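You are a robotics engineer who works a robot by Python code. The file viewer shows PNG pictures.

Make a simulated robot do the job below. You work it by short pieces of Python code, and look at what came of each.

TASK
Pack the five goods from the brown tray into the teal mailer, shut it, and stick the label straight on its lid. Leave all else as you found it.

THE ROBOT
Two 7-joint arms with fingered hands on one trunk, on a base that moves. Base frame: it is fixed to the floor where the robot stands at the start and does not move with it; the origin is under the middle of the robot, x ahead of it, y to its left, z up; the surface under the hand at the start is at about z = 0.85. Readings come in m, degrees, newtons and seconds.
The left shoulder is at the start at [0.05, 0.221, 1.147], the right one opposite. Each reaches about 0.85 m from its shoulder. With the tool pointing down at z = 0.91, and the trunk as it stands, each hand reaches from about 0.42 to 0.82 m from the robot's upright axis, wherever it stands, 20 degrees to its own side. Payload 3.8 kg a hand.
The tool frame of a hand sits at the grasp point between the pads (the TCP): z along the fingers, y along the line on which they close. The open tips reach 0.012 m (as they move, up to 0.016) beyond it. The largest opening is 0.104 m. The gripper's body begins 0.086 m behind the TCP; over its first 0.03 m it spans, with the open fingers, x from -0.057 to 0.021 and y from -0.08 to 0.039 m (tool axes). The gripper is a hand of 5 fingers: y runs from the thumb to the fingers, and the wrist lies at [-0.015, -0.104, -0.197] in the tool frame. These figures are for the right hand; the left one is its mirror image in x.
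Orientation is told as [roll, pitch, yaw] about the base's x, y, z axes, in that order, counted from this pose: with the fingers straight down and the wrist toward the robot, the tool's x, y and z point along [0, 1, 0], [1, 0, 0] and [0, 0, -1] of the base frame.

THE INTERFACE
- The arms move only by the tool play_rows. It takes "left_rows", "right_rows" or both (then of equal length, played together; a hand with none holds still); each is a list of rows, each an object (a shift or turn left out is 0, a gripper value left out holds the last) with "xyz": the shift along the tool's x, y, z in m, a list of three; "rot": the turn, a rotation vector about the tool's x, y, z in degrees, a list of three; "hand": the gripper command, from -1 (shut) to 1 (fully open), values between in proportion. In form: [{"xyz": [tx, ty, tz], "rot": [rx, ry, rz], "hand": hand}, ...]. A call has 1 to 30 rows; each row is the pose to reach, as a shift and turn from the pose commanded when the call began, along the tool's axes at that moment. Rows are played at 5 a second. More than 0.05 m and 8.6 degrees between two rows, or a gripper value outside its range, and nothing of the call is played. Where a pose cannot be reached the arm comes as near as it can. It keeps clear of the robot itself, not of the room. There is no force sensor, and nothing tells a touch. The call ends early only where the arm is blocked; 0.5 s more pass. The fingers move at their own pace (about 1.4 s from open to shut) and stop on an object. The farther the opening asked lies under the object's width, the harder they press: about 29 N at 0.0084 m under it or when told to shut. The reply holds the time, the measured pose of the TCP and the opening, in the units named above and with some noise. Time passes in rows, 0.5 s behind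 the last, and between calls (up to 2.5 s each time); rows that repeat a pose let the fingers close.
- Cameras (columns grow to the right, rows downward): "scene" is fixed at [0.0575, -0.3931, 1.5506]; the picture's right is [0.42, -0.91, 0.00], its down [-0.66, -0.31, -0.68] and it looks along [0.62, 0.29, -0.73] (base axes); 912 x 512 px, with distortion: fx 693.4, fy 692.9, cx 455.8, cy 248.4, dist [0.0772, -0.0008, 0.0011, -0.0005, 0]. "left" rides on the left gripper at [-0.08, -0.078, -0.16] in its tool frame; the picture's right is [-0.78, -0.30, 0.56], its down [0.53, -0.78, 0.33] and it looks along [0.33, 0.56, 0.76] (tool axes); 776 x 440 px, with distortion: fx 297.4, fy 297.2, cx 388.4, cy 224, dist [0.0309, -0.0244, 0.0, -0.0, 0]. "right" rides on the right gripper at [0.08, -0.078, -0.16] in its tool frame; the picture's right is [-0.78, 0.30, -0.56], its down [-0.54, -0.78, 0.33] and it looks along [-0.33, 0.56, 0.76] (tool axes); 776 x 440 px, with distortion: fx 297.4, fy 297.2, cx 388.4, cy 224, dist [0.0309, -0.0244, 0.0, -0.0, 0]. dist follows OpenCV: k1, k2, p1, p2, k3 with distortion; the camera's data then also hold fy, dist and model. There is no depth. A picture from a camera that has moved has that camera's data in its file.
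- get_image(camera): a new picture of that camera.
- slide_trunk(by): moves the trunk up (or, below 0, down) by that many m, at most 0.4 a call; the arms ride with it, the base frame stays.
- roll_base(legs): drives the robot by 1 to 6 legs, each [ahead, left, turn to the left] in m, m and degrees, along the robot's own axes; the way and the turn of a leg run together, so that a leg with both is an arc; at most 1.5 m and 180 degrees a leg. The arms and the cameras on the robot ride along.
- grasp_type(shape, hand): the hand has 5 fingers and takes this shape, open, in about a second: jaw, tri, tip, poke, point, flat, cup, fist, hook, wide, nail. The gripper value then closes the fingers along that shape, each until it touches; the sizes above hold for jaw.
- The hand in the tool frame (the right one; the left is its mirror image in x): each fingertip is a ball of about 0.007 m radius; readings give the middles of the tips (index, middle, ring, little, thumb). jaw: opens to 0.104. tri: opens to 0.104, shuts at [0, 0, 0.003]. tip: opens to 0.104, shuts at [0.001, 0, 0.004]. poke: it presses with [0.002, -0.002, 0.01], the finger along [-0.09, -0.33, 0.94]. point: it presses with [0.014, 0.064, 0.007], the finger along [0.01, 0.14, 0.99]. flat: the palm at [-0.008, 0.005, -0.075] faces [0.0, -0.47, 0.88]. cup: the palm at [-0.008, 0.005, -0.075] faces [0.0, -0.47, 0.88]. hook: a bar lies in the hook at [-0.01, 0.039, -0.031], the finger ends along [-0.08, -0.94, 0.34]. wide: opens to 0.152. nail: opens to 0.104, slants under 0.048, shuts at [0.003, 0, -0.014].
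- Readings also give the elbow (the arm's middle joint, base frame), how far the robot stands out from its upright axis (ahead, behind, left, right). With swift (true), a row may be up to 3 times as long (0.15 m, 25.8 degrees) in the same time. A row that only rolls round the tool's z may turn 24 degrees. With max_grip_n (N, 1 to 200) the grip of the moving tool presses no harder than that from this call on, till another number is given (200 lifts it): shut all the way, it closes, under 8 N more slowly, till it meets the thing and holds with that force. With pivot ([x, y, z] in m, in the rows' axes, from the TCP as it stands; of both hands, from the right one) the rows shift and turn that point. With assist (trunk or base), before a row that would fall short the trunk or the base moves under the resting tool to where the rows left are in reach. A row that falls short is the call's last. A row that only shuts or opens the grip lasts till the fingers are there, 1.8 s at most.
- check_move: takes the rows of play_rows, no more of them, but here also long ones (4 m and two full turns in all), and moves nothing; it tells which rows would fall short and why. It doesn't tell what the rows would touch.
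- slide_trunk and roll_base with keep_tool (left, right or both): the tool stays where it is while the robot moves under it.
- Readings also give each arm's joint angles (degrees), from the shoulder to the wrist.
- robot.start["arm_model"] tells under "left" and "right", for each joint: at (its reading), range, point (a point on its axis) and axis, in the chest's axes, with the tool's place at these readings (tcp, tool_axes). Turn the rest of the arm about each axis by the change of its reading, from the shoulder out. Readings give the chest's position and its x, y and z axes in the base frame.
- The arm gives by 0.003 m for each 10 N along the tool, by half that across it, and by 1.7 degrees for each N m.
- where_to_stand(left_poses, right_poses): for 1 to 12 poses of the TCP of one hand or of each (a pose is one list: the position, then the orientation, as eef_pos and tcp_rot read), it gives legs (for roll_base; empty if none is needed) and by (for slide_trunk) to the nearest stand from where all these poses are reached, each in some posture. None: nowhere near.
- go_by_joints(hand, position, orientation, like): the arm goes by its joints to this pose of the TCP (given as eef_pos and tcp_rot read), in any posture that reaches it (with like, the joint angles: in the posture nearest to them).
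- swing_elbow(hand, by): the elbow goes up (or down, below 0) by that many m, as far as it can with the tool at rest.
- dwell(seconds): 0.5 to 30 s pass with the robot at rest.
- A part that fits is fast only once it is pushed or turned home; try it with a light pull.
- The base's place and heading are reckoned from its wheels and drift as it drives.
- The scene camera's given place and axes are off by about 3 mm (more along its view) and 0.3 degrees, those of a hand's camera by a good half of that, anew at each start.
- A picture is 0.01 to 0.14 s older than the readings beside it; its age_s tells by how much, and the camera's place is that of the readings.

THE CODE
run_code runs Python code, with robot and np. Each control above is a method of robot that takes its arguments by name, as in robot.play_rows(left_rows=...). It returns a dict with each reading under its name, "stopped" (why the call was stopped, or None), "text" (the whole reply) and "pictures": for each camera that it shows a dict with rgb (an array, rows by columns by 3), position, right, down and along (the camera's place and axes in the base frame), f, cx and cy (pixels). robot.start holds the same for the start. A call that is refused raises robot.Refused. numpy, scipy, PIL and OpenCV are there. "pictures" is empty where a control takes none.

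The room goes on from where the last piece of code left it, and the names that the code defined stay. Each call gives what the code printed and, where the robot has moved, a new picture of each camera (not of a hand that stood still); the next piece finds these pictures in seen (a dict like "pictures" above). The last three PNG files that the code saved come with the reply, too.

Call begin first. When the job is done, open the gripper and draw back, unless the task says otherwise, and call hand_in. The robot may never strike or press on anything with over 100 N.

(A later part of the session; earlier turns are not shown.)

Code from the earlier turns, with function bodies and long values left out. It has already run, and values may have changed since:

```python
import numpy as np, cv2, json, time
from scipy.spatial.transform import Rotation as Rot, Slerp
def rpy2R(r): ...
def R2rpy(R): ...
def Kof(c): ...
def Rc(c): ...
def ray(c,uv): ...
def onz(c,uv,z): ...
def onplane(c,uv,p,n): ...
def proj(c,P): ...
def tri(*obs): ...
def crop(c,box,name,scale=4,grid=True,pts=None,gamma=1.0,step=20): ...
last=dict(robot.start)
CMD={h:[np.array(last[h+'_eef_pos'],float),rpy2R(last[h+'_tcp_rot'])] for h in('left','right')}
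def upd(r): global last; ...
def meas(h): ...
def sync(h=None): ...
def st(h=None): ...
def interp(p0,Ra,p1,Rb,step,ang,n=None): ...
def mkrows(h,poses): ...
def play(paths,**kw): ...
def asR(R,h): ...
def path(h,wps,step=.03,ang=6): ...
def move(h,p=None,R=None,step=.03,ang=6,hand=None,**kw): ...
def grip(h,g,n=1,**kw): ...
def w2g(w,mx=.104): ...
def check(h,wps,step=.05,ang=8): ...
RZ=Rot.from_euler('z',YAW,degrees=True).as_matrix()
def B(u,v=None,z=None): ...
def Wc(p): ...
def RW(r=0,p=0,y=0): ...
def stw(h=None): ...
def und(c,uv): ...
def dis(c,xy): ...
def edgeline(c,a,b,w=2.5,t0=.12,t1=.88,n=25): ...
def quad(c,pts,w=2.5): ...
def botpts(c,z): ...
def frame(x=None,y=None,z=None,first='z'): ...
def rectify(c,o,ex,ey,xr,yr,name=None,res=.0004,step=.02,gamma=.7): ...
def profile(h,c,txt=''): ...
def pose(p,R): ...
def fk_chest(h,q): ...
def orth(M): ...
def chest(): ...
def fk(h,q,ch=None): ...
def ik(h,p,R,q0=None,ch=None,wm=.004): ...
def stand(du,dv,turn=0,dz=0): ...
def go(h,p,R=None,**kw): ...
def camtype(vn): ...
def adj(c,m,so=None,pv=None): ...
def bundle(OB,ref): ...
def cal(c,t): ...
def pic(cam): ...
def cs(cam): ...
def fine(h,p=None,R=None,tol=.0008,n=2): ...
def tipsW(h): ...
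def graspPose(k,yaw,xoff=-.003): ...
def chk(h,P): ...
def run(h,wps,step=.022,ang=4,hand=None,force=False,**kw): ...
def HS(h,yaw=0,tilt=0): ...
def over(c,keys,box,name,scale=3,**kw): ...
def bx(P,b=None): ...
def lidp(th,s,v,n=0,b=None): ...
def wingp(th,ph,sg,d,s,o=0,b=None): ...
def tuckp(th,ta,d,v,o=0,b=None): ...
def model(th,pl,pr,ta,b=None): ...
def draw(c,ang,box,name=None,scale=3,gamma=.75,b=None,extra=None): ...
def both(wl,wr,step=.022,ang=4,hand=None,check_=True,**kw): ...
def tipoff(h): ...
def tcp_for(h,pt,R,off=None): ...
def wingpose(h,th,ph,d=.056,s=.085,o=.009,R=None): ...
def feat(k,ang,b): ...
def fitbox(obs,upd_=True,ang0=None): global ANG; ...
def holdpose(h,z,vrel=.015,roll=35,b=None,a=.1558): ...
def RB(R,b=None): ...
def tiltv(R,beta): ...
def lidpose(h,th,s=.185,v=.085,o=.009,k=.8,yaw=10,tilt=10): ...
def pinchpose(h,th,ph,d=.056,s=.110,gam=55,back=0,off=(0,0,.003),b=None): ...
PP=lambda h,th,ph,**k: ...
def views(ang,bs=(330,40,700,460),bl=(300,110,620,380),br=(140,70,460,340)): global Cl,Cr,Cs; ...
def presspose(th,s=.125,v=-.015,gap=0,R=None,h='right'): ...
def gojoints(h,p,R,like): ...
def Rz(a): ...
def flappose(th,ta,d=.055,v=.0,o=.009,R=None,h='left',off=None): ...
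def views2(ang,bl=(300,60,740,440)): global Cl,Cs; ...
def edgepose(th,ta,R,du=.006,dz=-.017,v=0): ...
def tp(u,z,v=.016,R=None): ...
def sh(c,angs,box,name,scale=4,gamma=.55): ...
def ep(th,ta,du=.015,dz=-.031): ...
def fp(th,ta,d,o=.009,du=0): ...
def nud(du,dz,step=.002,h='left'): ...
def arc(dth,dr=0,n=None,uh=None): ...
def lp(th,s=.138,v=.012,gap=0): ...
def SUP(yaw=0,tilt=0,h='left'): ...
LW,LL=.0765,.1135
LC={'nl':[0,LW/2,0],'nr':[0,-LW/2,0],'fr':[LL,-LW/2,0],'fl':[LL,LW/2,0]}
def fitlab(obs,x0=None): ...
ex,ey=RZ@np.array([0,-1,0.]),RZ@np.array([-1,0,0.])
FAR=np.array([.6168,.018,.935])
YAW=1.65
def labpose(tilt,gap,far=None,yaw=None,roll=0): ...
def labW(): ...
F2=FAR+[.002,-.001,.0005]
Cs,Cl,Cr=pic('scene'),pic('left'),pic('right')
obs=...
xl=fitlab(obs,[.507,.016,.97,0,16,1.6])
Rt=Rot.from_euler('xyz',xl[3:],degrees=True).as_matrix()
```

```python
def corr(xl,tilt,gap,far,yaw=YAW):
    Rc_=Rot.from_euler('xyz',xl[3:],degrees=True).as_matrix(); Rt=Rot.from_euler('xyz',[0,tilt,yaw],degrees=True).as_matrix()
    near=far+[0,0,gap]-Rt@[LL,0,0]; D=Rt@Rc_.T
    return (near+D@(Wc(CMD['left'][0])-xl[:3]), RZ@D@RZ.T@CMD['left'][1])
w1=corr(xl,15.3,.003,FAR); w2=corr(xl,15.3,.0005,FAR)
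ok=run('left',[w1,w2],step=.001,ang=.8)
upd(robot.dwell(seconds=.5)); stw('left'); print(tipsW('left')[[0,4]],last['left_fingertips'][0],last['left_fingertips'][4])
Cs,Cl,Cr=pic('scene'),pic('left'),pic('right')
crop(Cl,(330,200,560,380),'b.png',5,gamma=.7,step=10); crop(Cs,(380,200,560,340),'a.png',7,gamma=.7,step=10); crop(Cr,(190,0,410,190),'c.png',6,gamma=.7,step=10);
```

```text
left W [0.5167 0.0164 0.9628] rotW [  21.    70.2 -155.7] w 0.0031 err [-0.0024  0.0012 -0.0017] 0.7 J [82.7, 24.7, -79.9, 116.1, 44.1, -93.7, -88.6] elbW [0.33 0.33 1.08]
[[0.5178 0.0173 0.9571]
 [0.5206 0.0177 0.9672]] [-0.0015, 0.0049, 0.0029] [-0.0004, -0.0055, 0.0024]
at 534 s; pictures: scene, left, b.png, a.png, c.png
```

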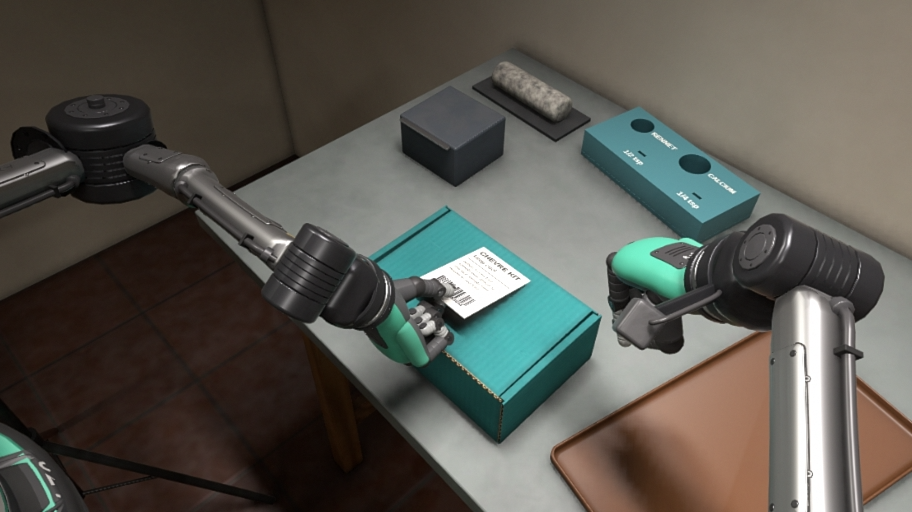

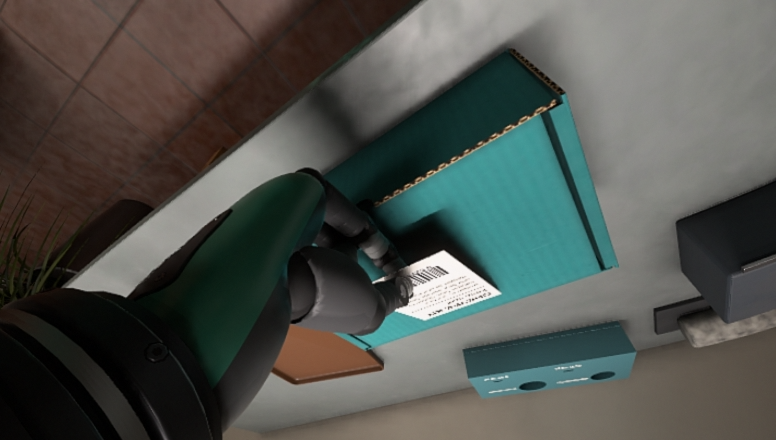

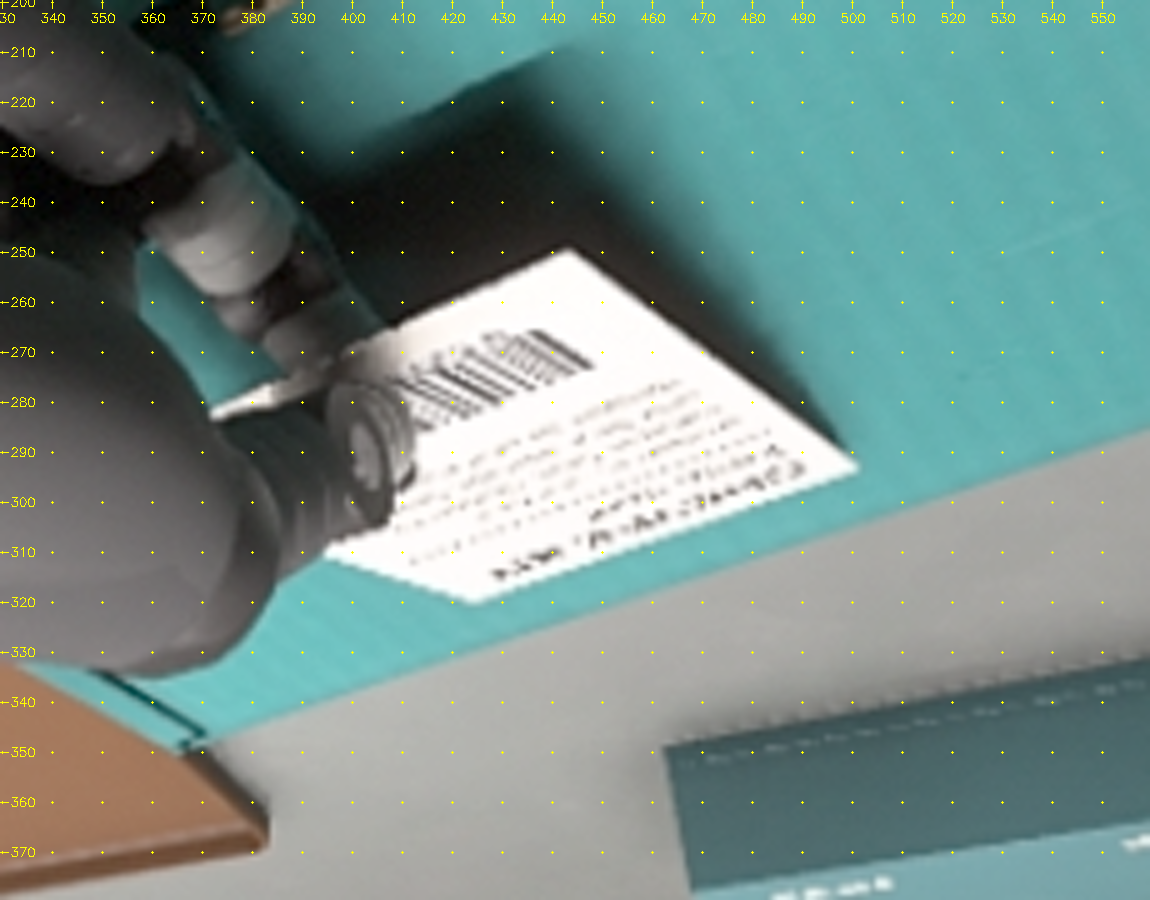

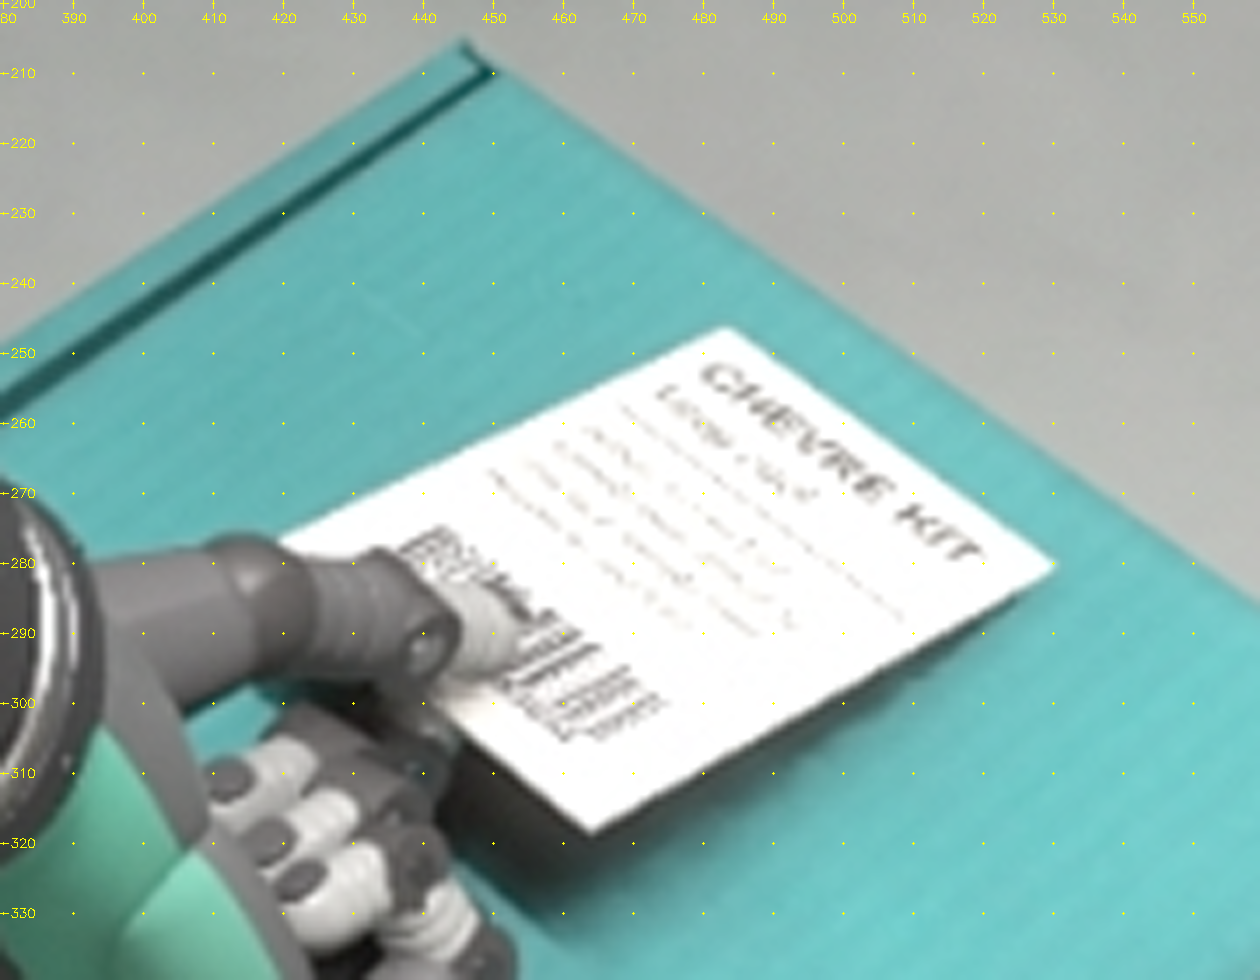

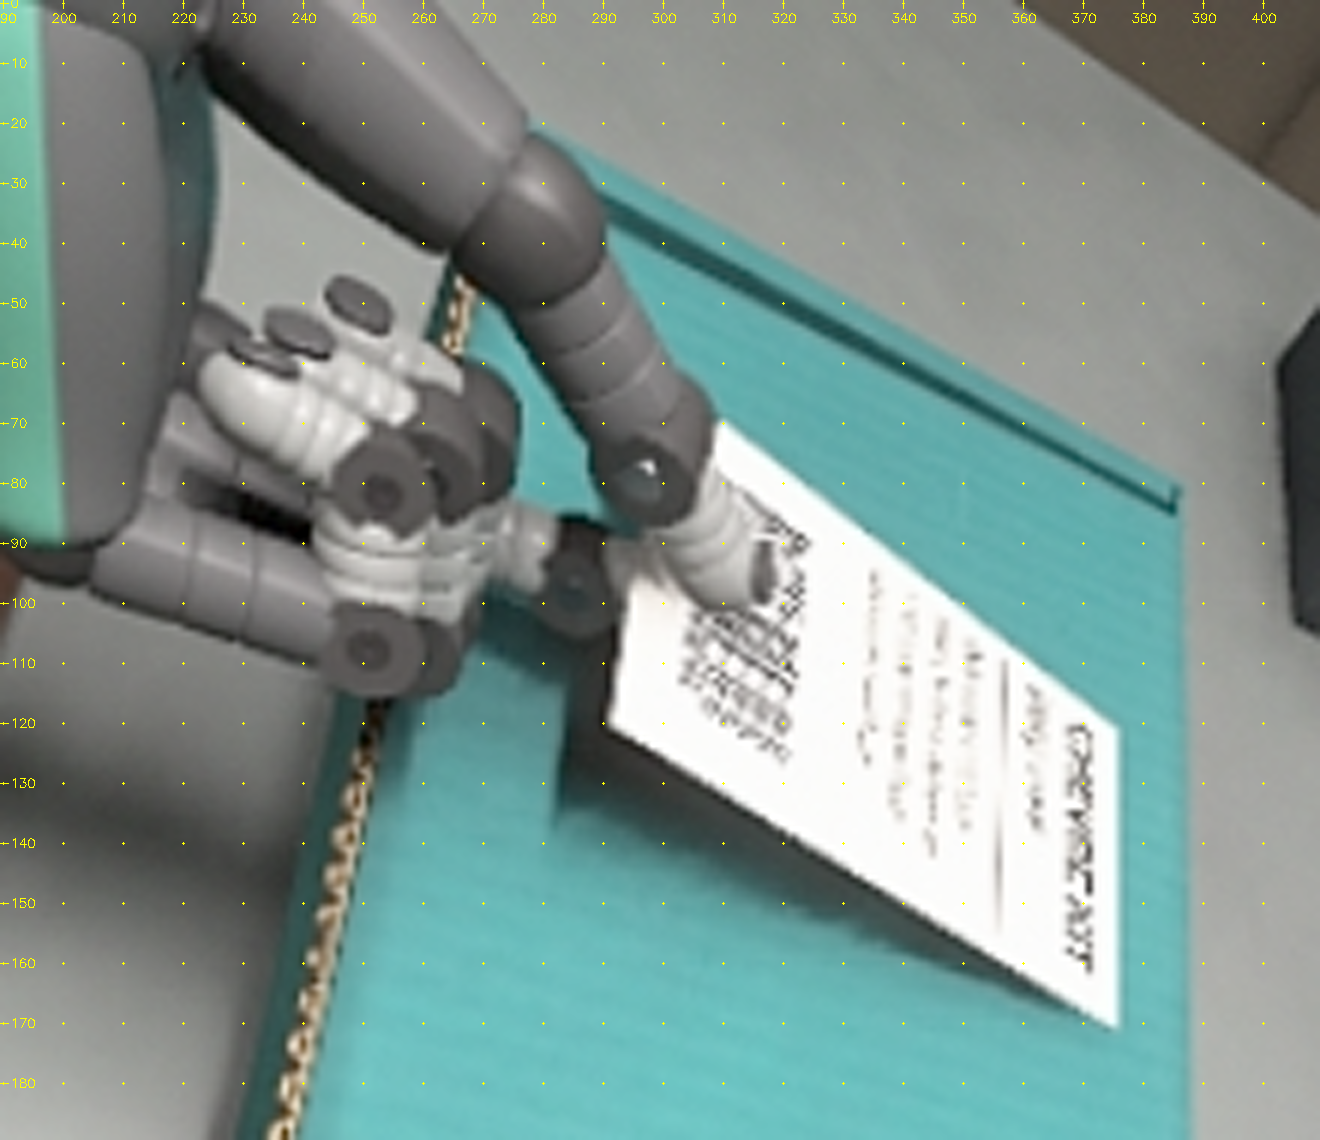

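```python
obs={'nl':[(Cl,(443.7,249.3))],'nr':[(Cs,(464,318.7)),(Cr,(290.8,120))],'fr':[(Cs,(530.7,280.3)),(Cl,(424.3,320.3)),(Cr,(376,171))],'fl':[(Cs,(483,246)),(Cl,(501.3,293)),(Cr,(375.8,120.8))]}
xl=fitlab(obs,[.507,.016,.97,0,16,1.6])
Rt=Rot.from_euler('xyz',xl[3:],degrees=True).as_matrix()
print({k:(xl[:3]+Rt@np.array(v)).round(4) for k,v in LC.items()})
# lid height at its back corners, by the same cameras
for nm,o in {'lidBL':[(Cs,(450.3,210)),(Cr,(385.5,85.5))]}.items():
    P,e=tri(*o); print(nm,Wc(P).round(4),e)
```

```text
label near-mid [0.5083 0.0156 0.9651] rpy [-0.71 14.83  1.95] res 1.18
{'nl': array([0.5069, 0.0538, 0.9647]), 'nr': array([ 0.5097, -0.0226,  0.9656]), 'fr': array([ 0.6194, -0.0189,  0.9365]), 'fl': array([0.6166, 0.0575, 0.9356])}
lidBL [0.6314 0.1321 0.9352] [0.0006, 0.0006]
at 534 s; pictures: none, as the robot has not moved
```

```python
w=corr(xl,15.8,-.0007,np.array([.6172,.0187,.935]),yaw=1.7)
ok=run('left',[w],step=.001,ang=.5)
grip('left',w2g(.009),4)
stw('left'); print(tipsW('left')[[0,4]])
Cs,Cl,Cr=pic('scene'),pic('left'),pic('right')
crop(Cl,(330,200,560,380),'b.png',5,gamma=.7,step=10); rectify(Cs,B([.56,.018,.9345]),ex,ey,(-.14,.14),(-.1,.1),'a.png',res=.00022); crop(Cr,(190,0,410,190),'c.png',6,gamma=.7,step=10);
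```

```text
left W [0.5159 0.0152 0.9627] rotW [  19.    69.3 -158.1] w 0.0116 err [-0.0029  0.0001 -0.0017] 0.4 J [82.7, 24.6, -79.5, 115.8, 45.3, -93.8, -89.5] elbW [0.33 0.33 1.08]
[[0.5164 0.0143 0.9511]
 [0.5219 0.0165 0.974 ]]
at 537 s; pictures: scene, left, b.png, a.png, c.png
```

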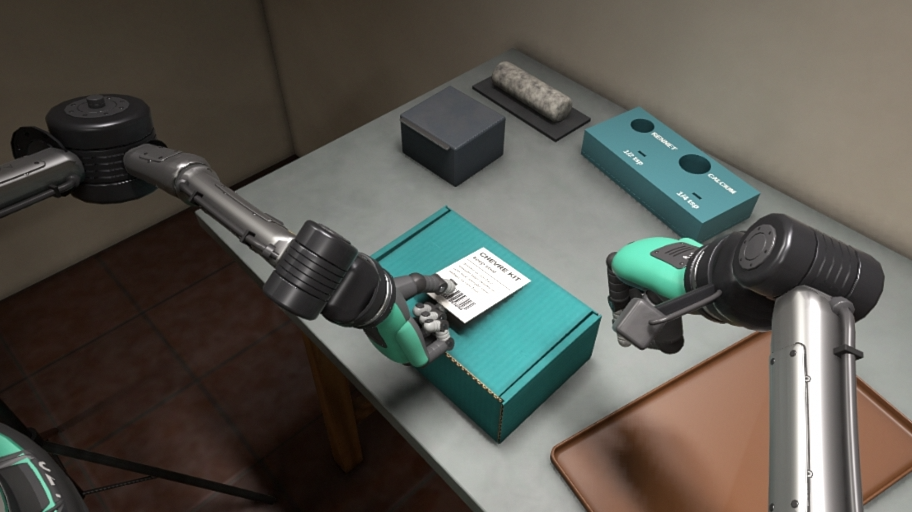

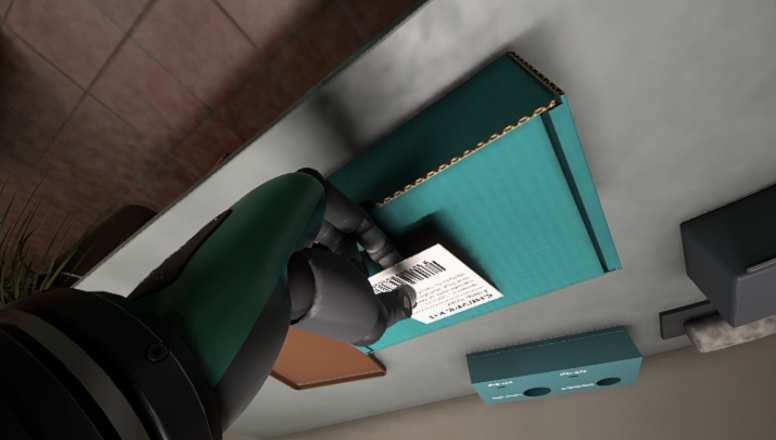

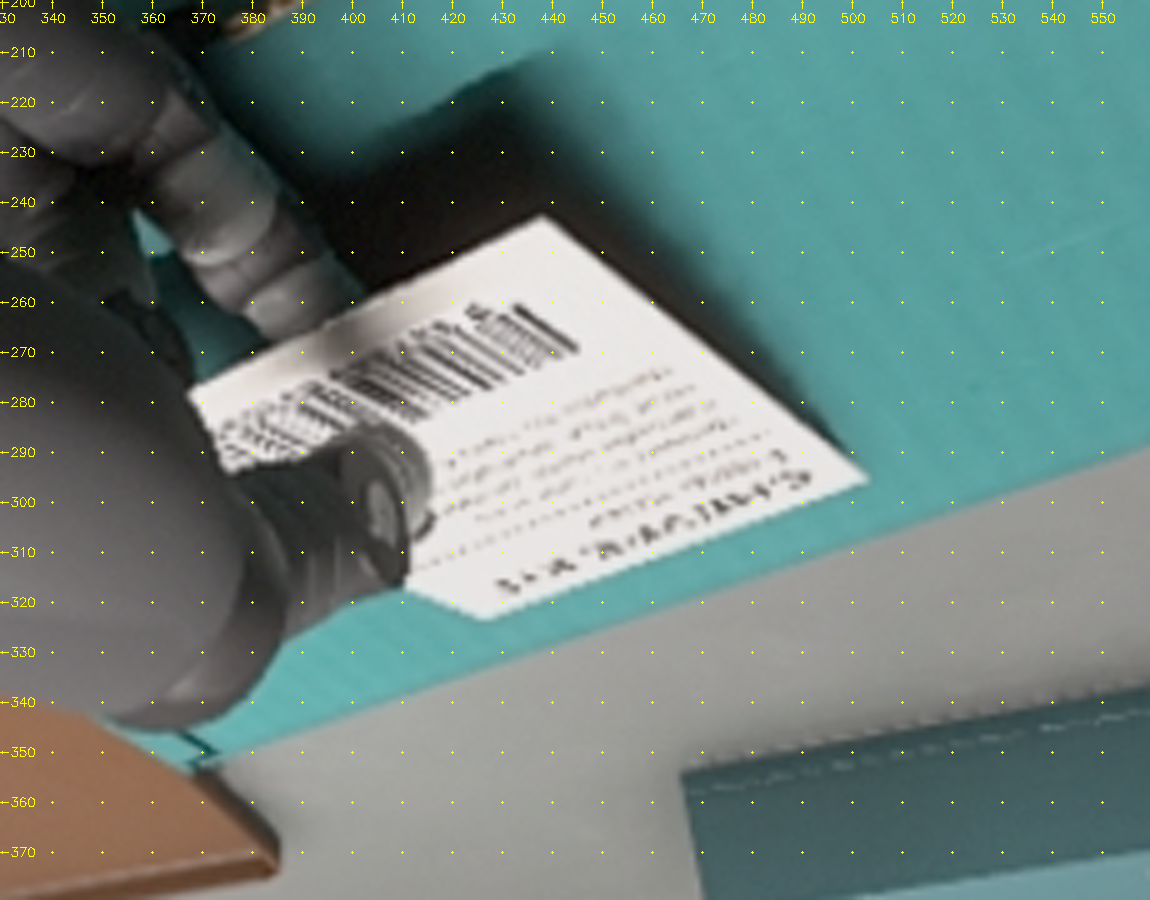

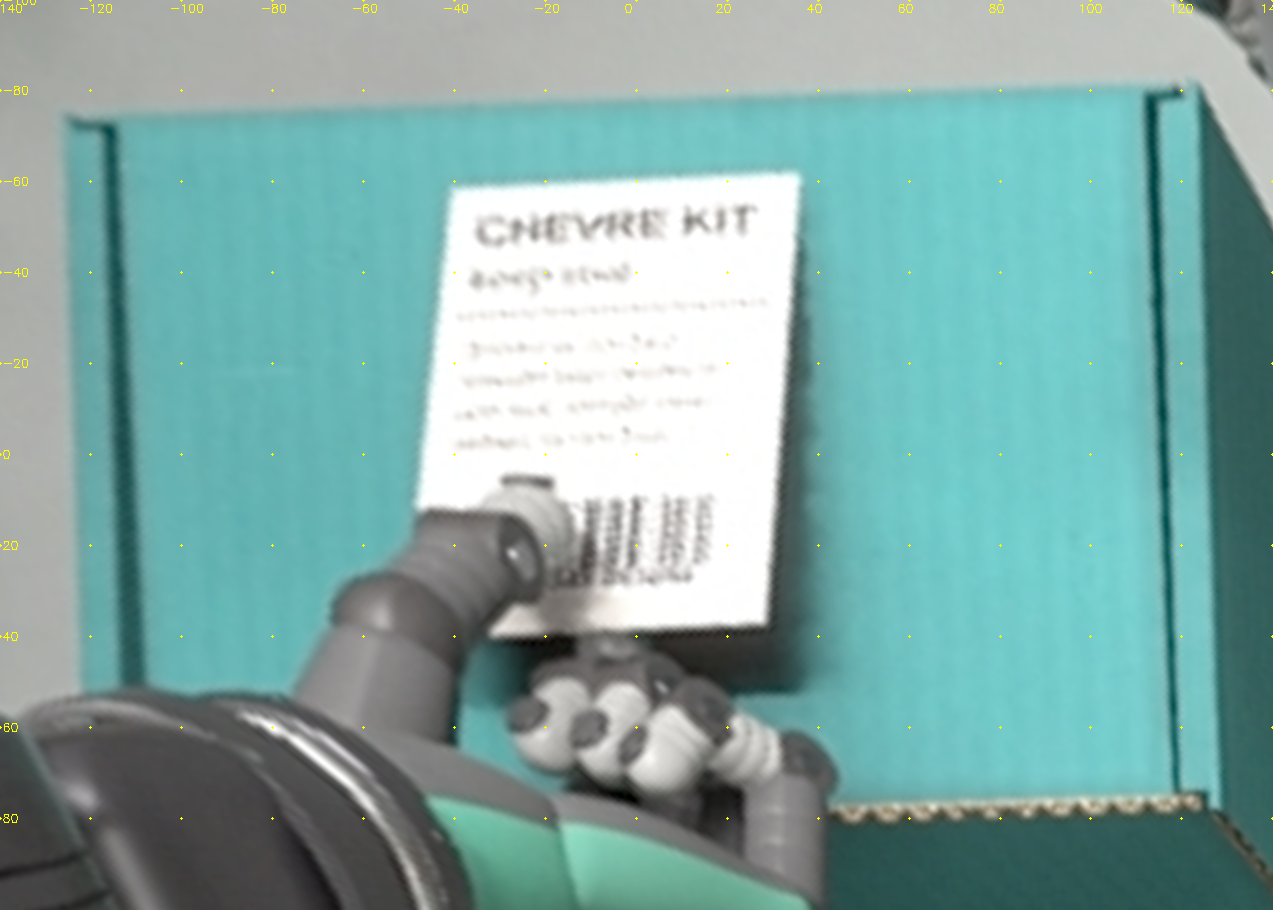

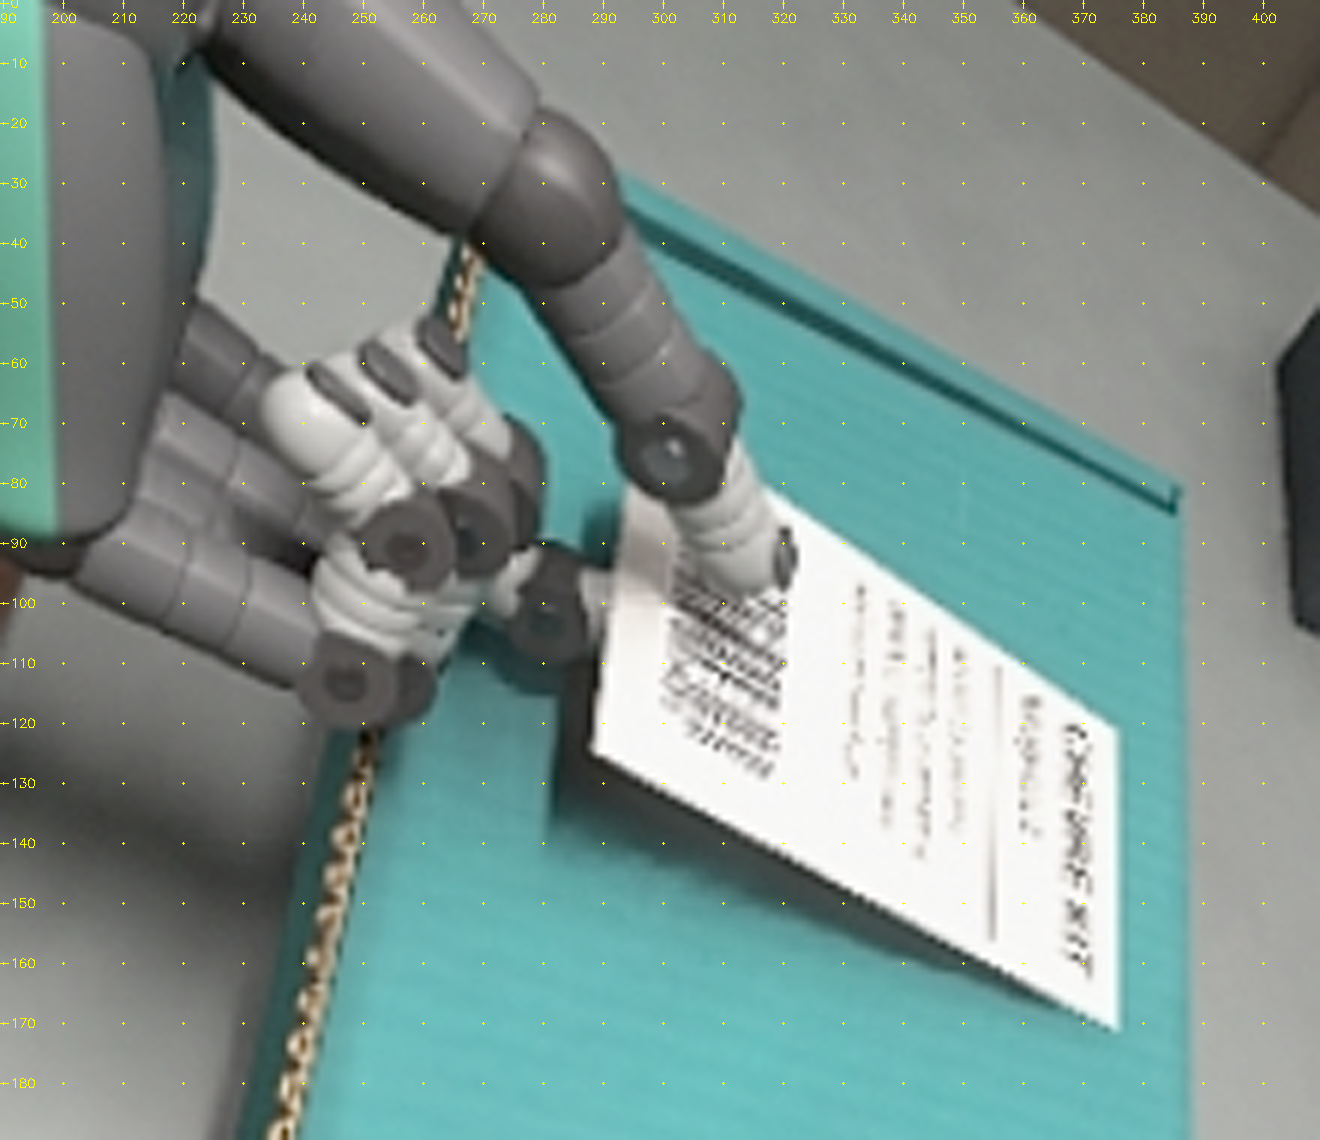

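```python
run('left',[(Wc(CMD['left'][0])+[-.004,-.0001,.0003],CMD['left'][1])],step=.002)
print(tipsW('left')[[0,4]])
Cs,Cl,Cr=pic('scene'),pic('left'),pic('right')
rectify(Cs,B([.56,.018,.9345]),ex,ey,(-.14,.14),(-.1,.1),'a.png',res=.00022); crop(Cr,(190,0,410,190),'c.png',6,gamma=.7,step=10);
```

```text
[[0.5139 0.0154 0.9518]
 [0.5194 0.0176 0.9747]]
at 538 s; pictures: scene, left, a.png, c.png
```

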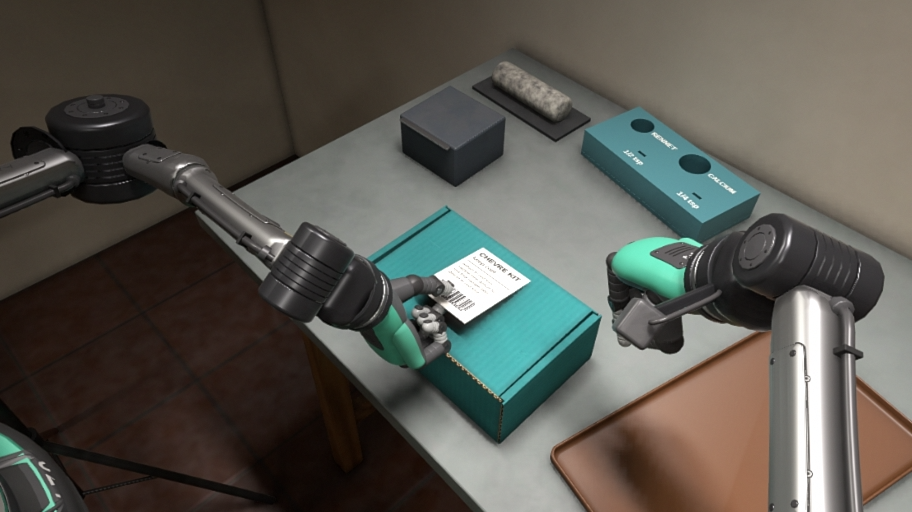

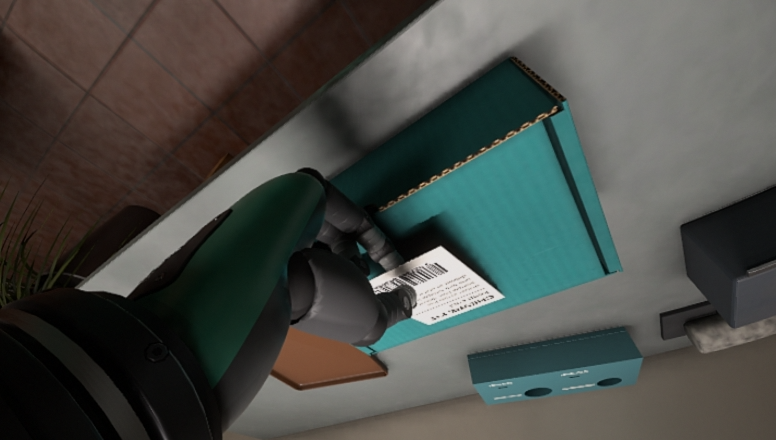

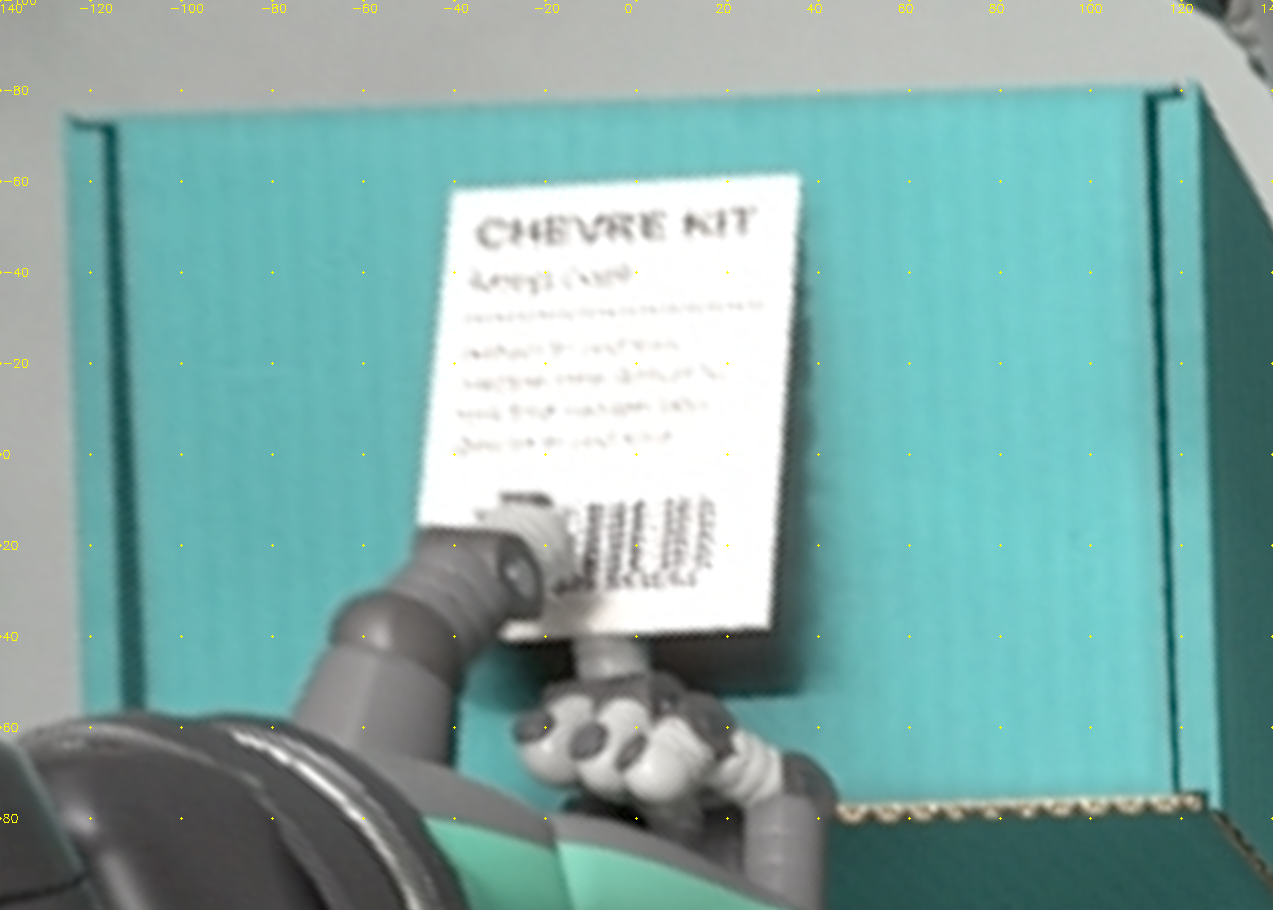

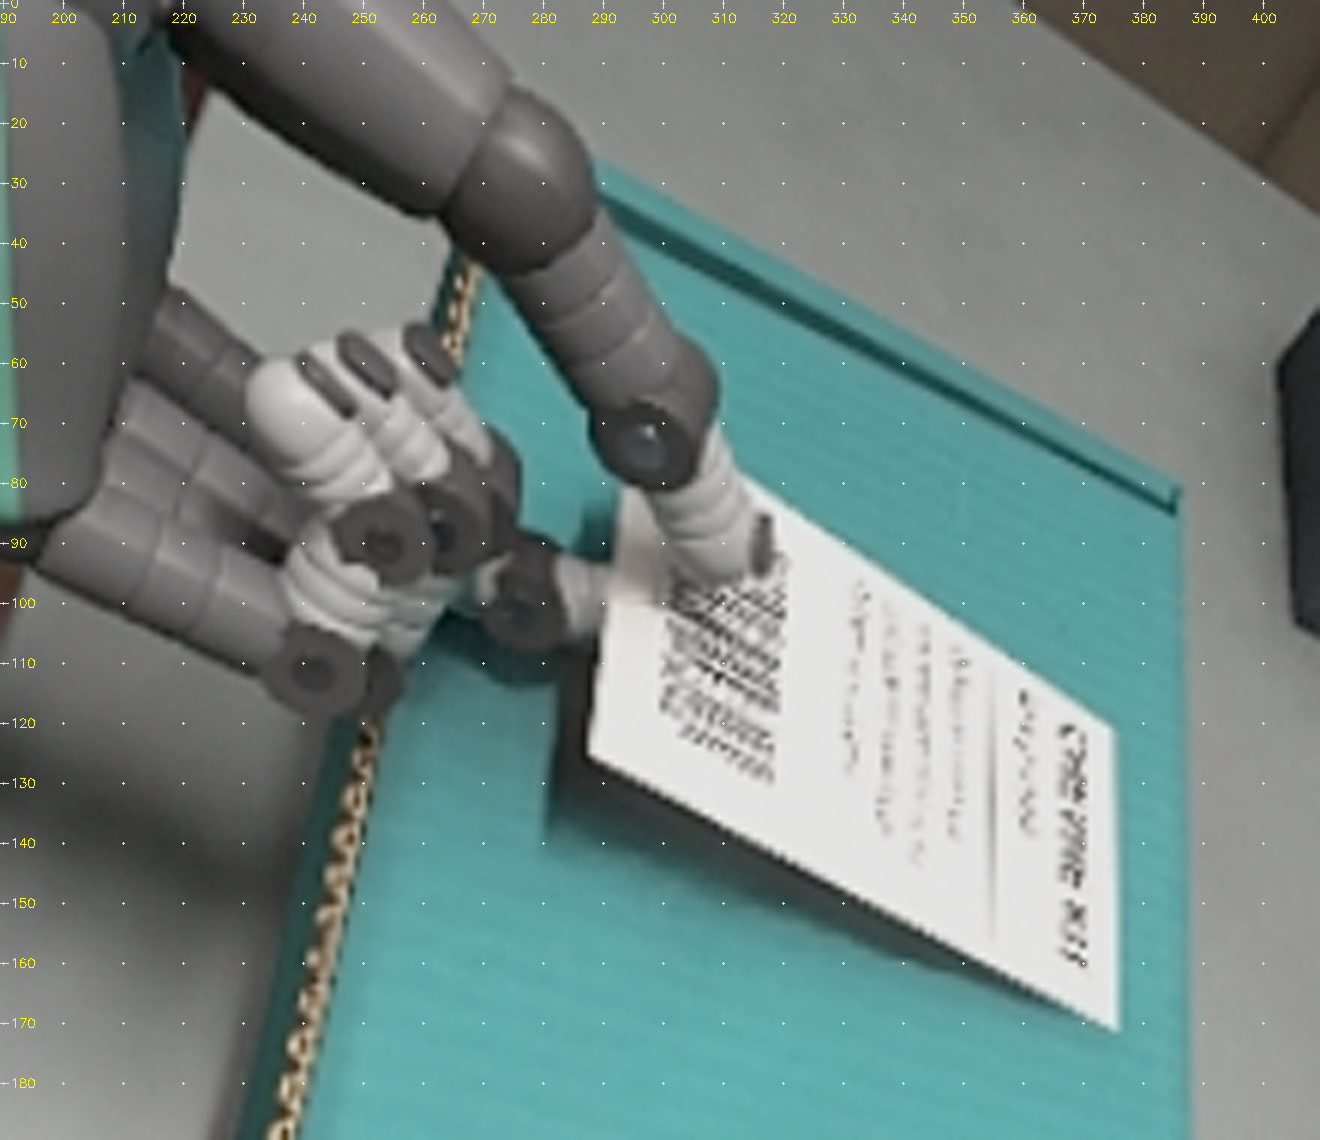

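```python
p0=Wc(CMD['left'][0]); R0_=CMD['left'][1]
run('left',[(p0+[-.016,-.0005,0],R0_)],step=.0016)
run('left',[(p0+[-.03,-.0005,.004],R0_)],step=.005)
Cs,Cl,Cr=pic('scene'),pic('left'),pic('right')
rectify(Cs,B([.56,.018,.9345]),ex,ey,(-.14,.14),(-.1,.1),'a.png',res=.00022); rectify(Cr,B([.56,.018,.9345]),ex,ey,(-.14,.14),(-.1,.1),'c.png',res=.00022);
```

```text
at 541 s; pictures: scene, left, a.png, c.png
```

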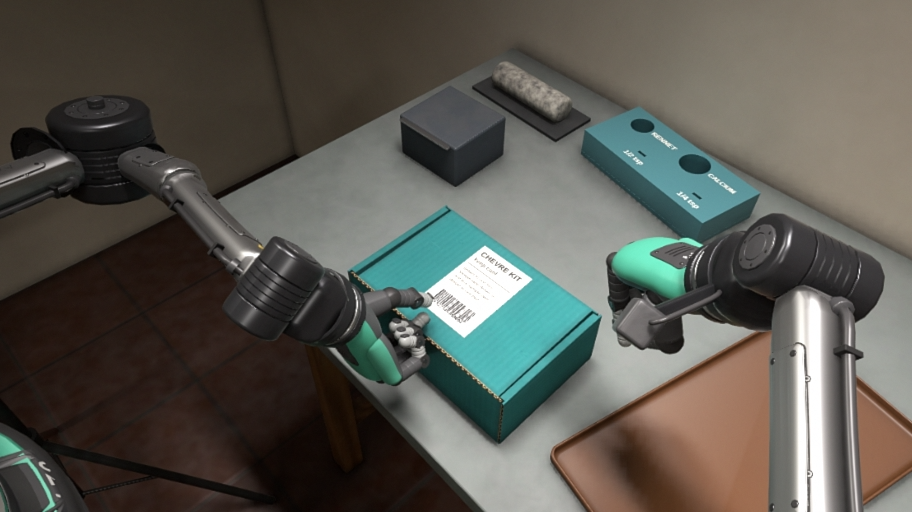

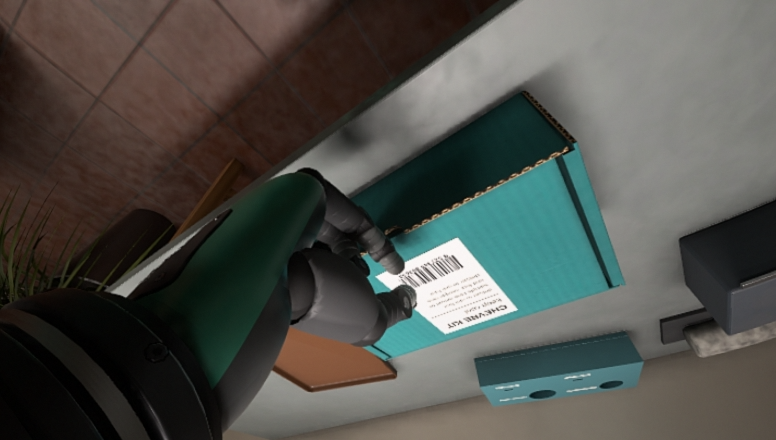

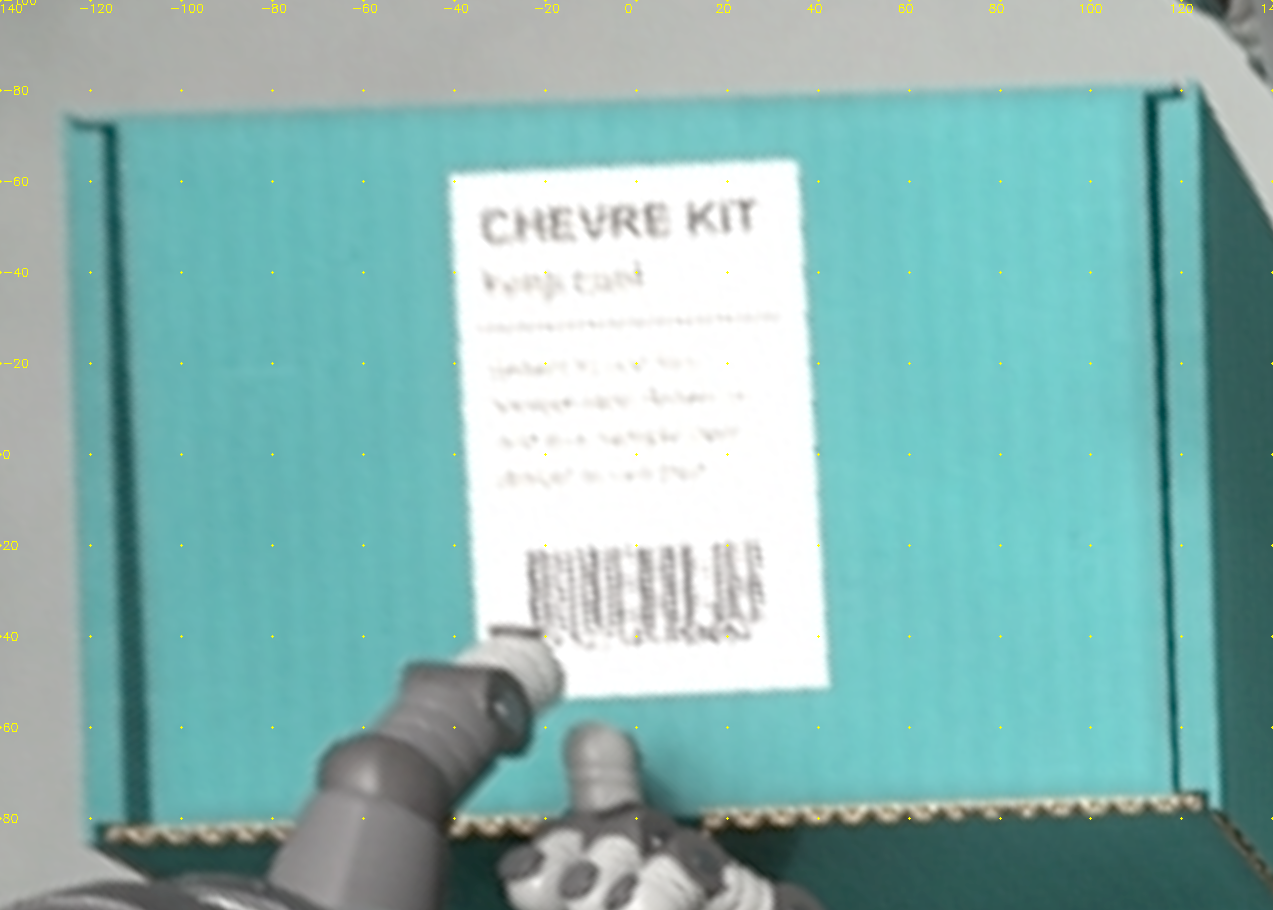

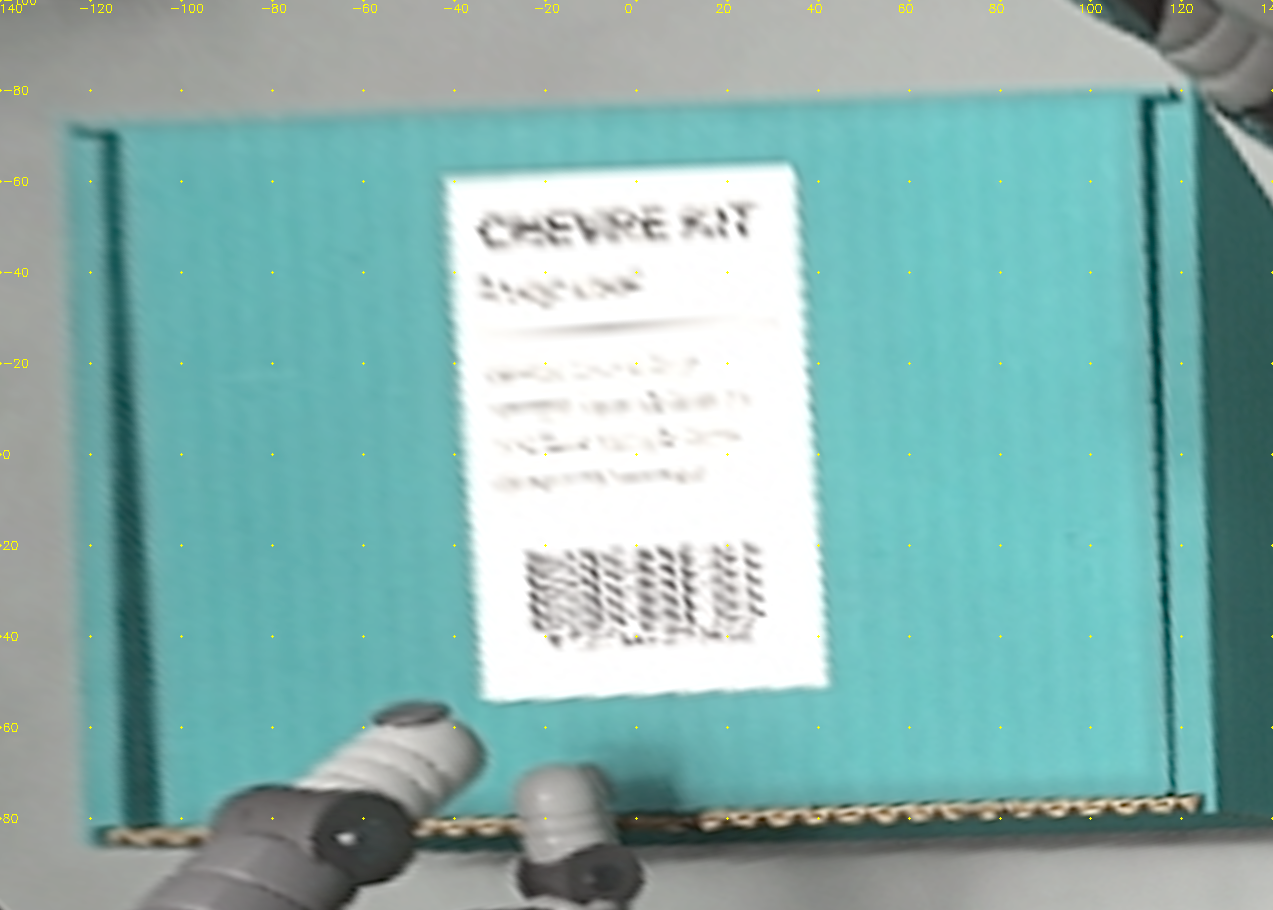

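```python
ok=run('left',[(np.array([.47,.03,1.0]),CMD['left'][1]),(np.array([.53,.27,1.06]),SUP(-5,15))],step=.025)
stw('left')
Rp2=RW(0,-8,70); OFFR=np.array(last['right_fingertips'][0]); print(OFFR)
LCEN=np.array([.5655,.0173]); a_=np.radians(2.4); LU=np.array([np.cos(a_),np.sin(a_)]); LV=np.array([-np.sin(a_),np.cos(a_)])
def pp(su,sv,z): 
    q=LCEN+su*LU+sv*LV; return (tcp_for('right',[q[0],q[1],z],Rp2,off=OFFR),Rp2)
ok=run('right',[pp(0,0,.99),pp(0,0,.955)],step=.02)
upd(robot.dwell(seconds=.5)); stw('right'); print(tipsW('right')[0])
for z in (.946,.943,.940,.938,.936):
    run('right',[pp(0,0,z)],step=.003); e=Wc(meas('right')[0]-CMD['right'][0]); print(z,tipsW('right')[0],e.round(4))
    if e[2]>.0042: break
Cs,Cr=pic('scene'),pic('right')
crop(Cr,(200,120,520,420),'c.png',4,gamma=.7);
```

```text
left W [0.5288 0.2703 1.0587] rotW [ -1.3  75.1 173.6] w 0.0117 err [-0.0012  0.0003 -0.0013] 0.4 J [82.1, 75.6, -60.9, 130.9, 67.1, -77.8, -130.8] elbW [0.15 0.51 1.14]
[0.002  0.0005 0.0028]
right W [0.5657 0.013  0.9577] rotW [ 0.1 -8.  70.6] w 0.0001 err [-0.0013 -0.0028 -0.    ] 0.6 J [97.5, 37.2, -90.7, 89.5, 106.9, -46.7, -24.7] elbW [ 0.31 -0.36  1.14]
[0.5641 0.0145 0.955 ]
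0.946 [0.5663 0.0162 0.9479] [ 0.0009 -0.0011  0.0019]
0.943 [0.5664 0.0158 0.9431] [ 0.0009 -0.0015  0.0001]
0.94 [0.5643 0.0149 0.9427] [-0.0012 -0.0024  0.0027]
0.938 [0.5649 0.0163 0.9427] [-0.0006 -0.001   0.0047]
at 550 s; pictures: scene, right, left, c.png
```

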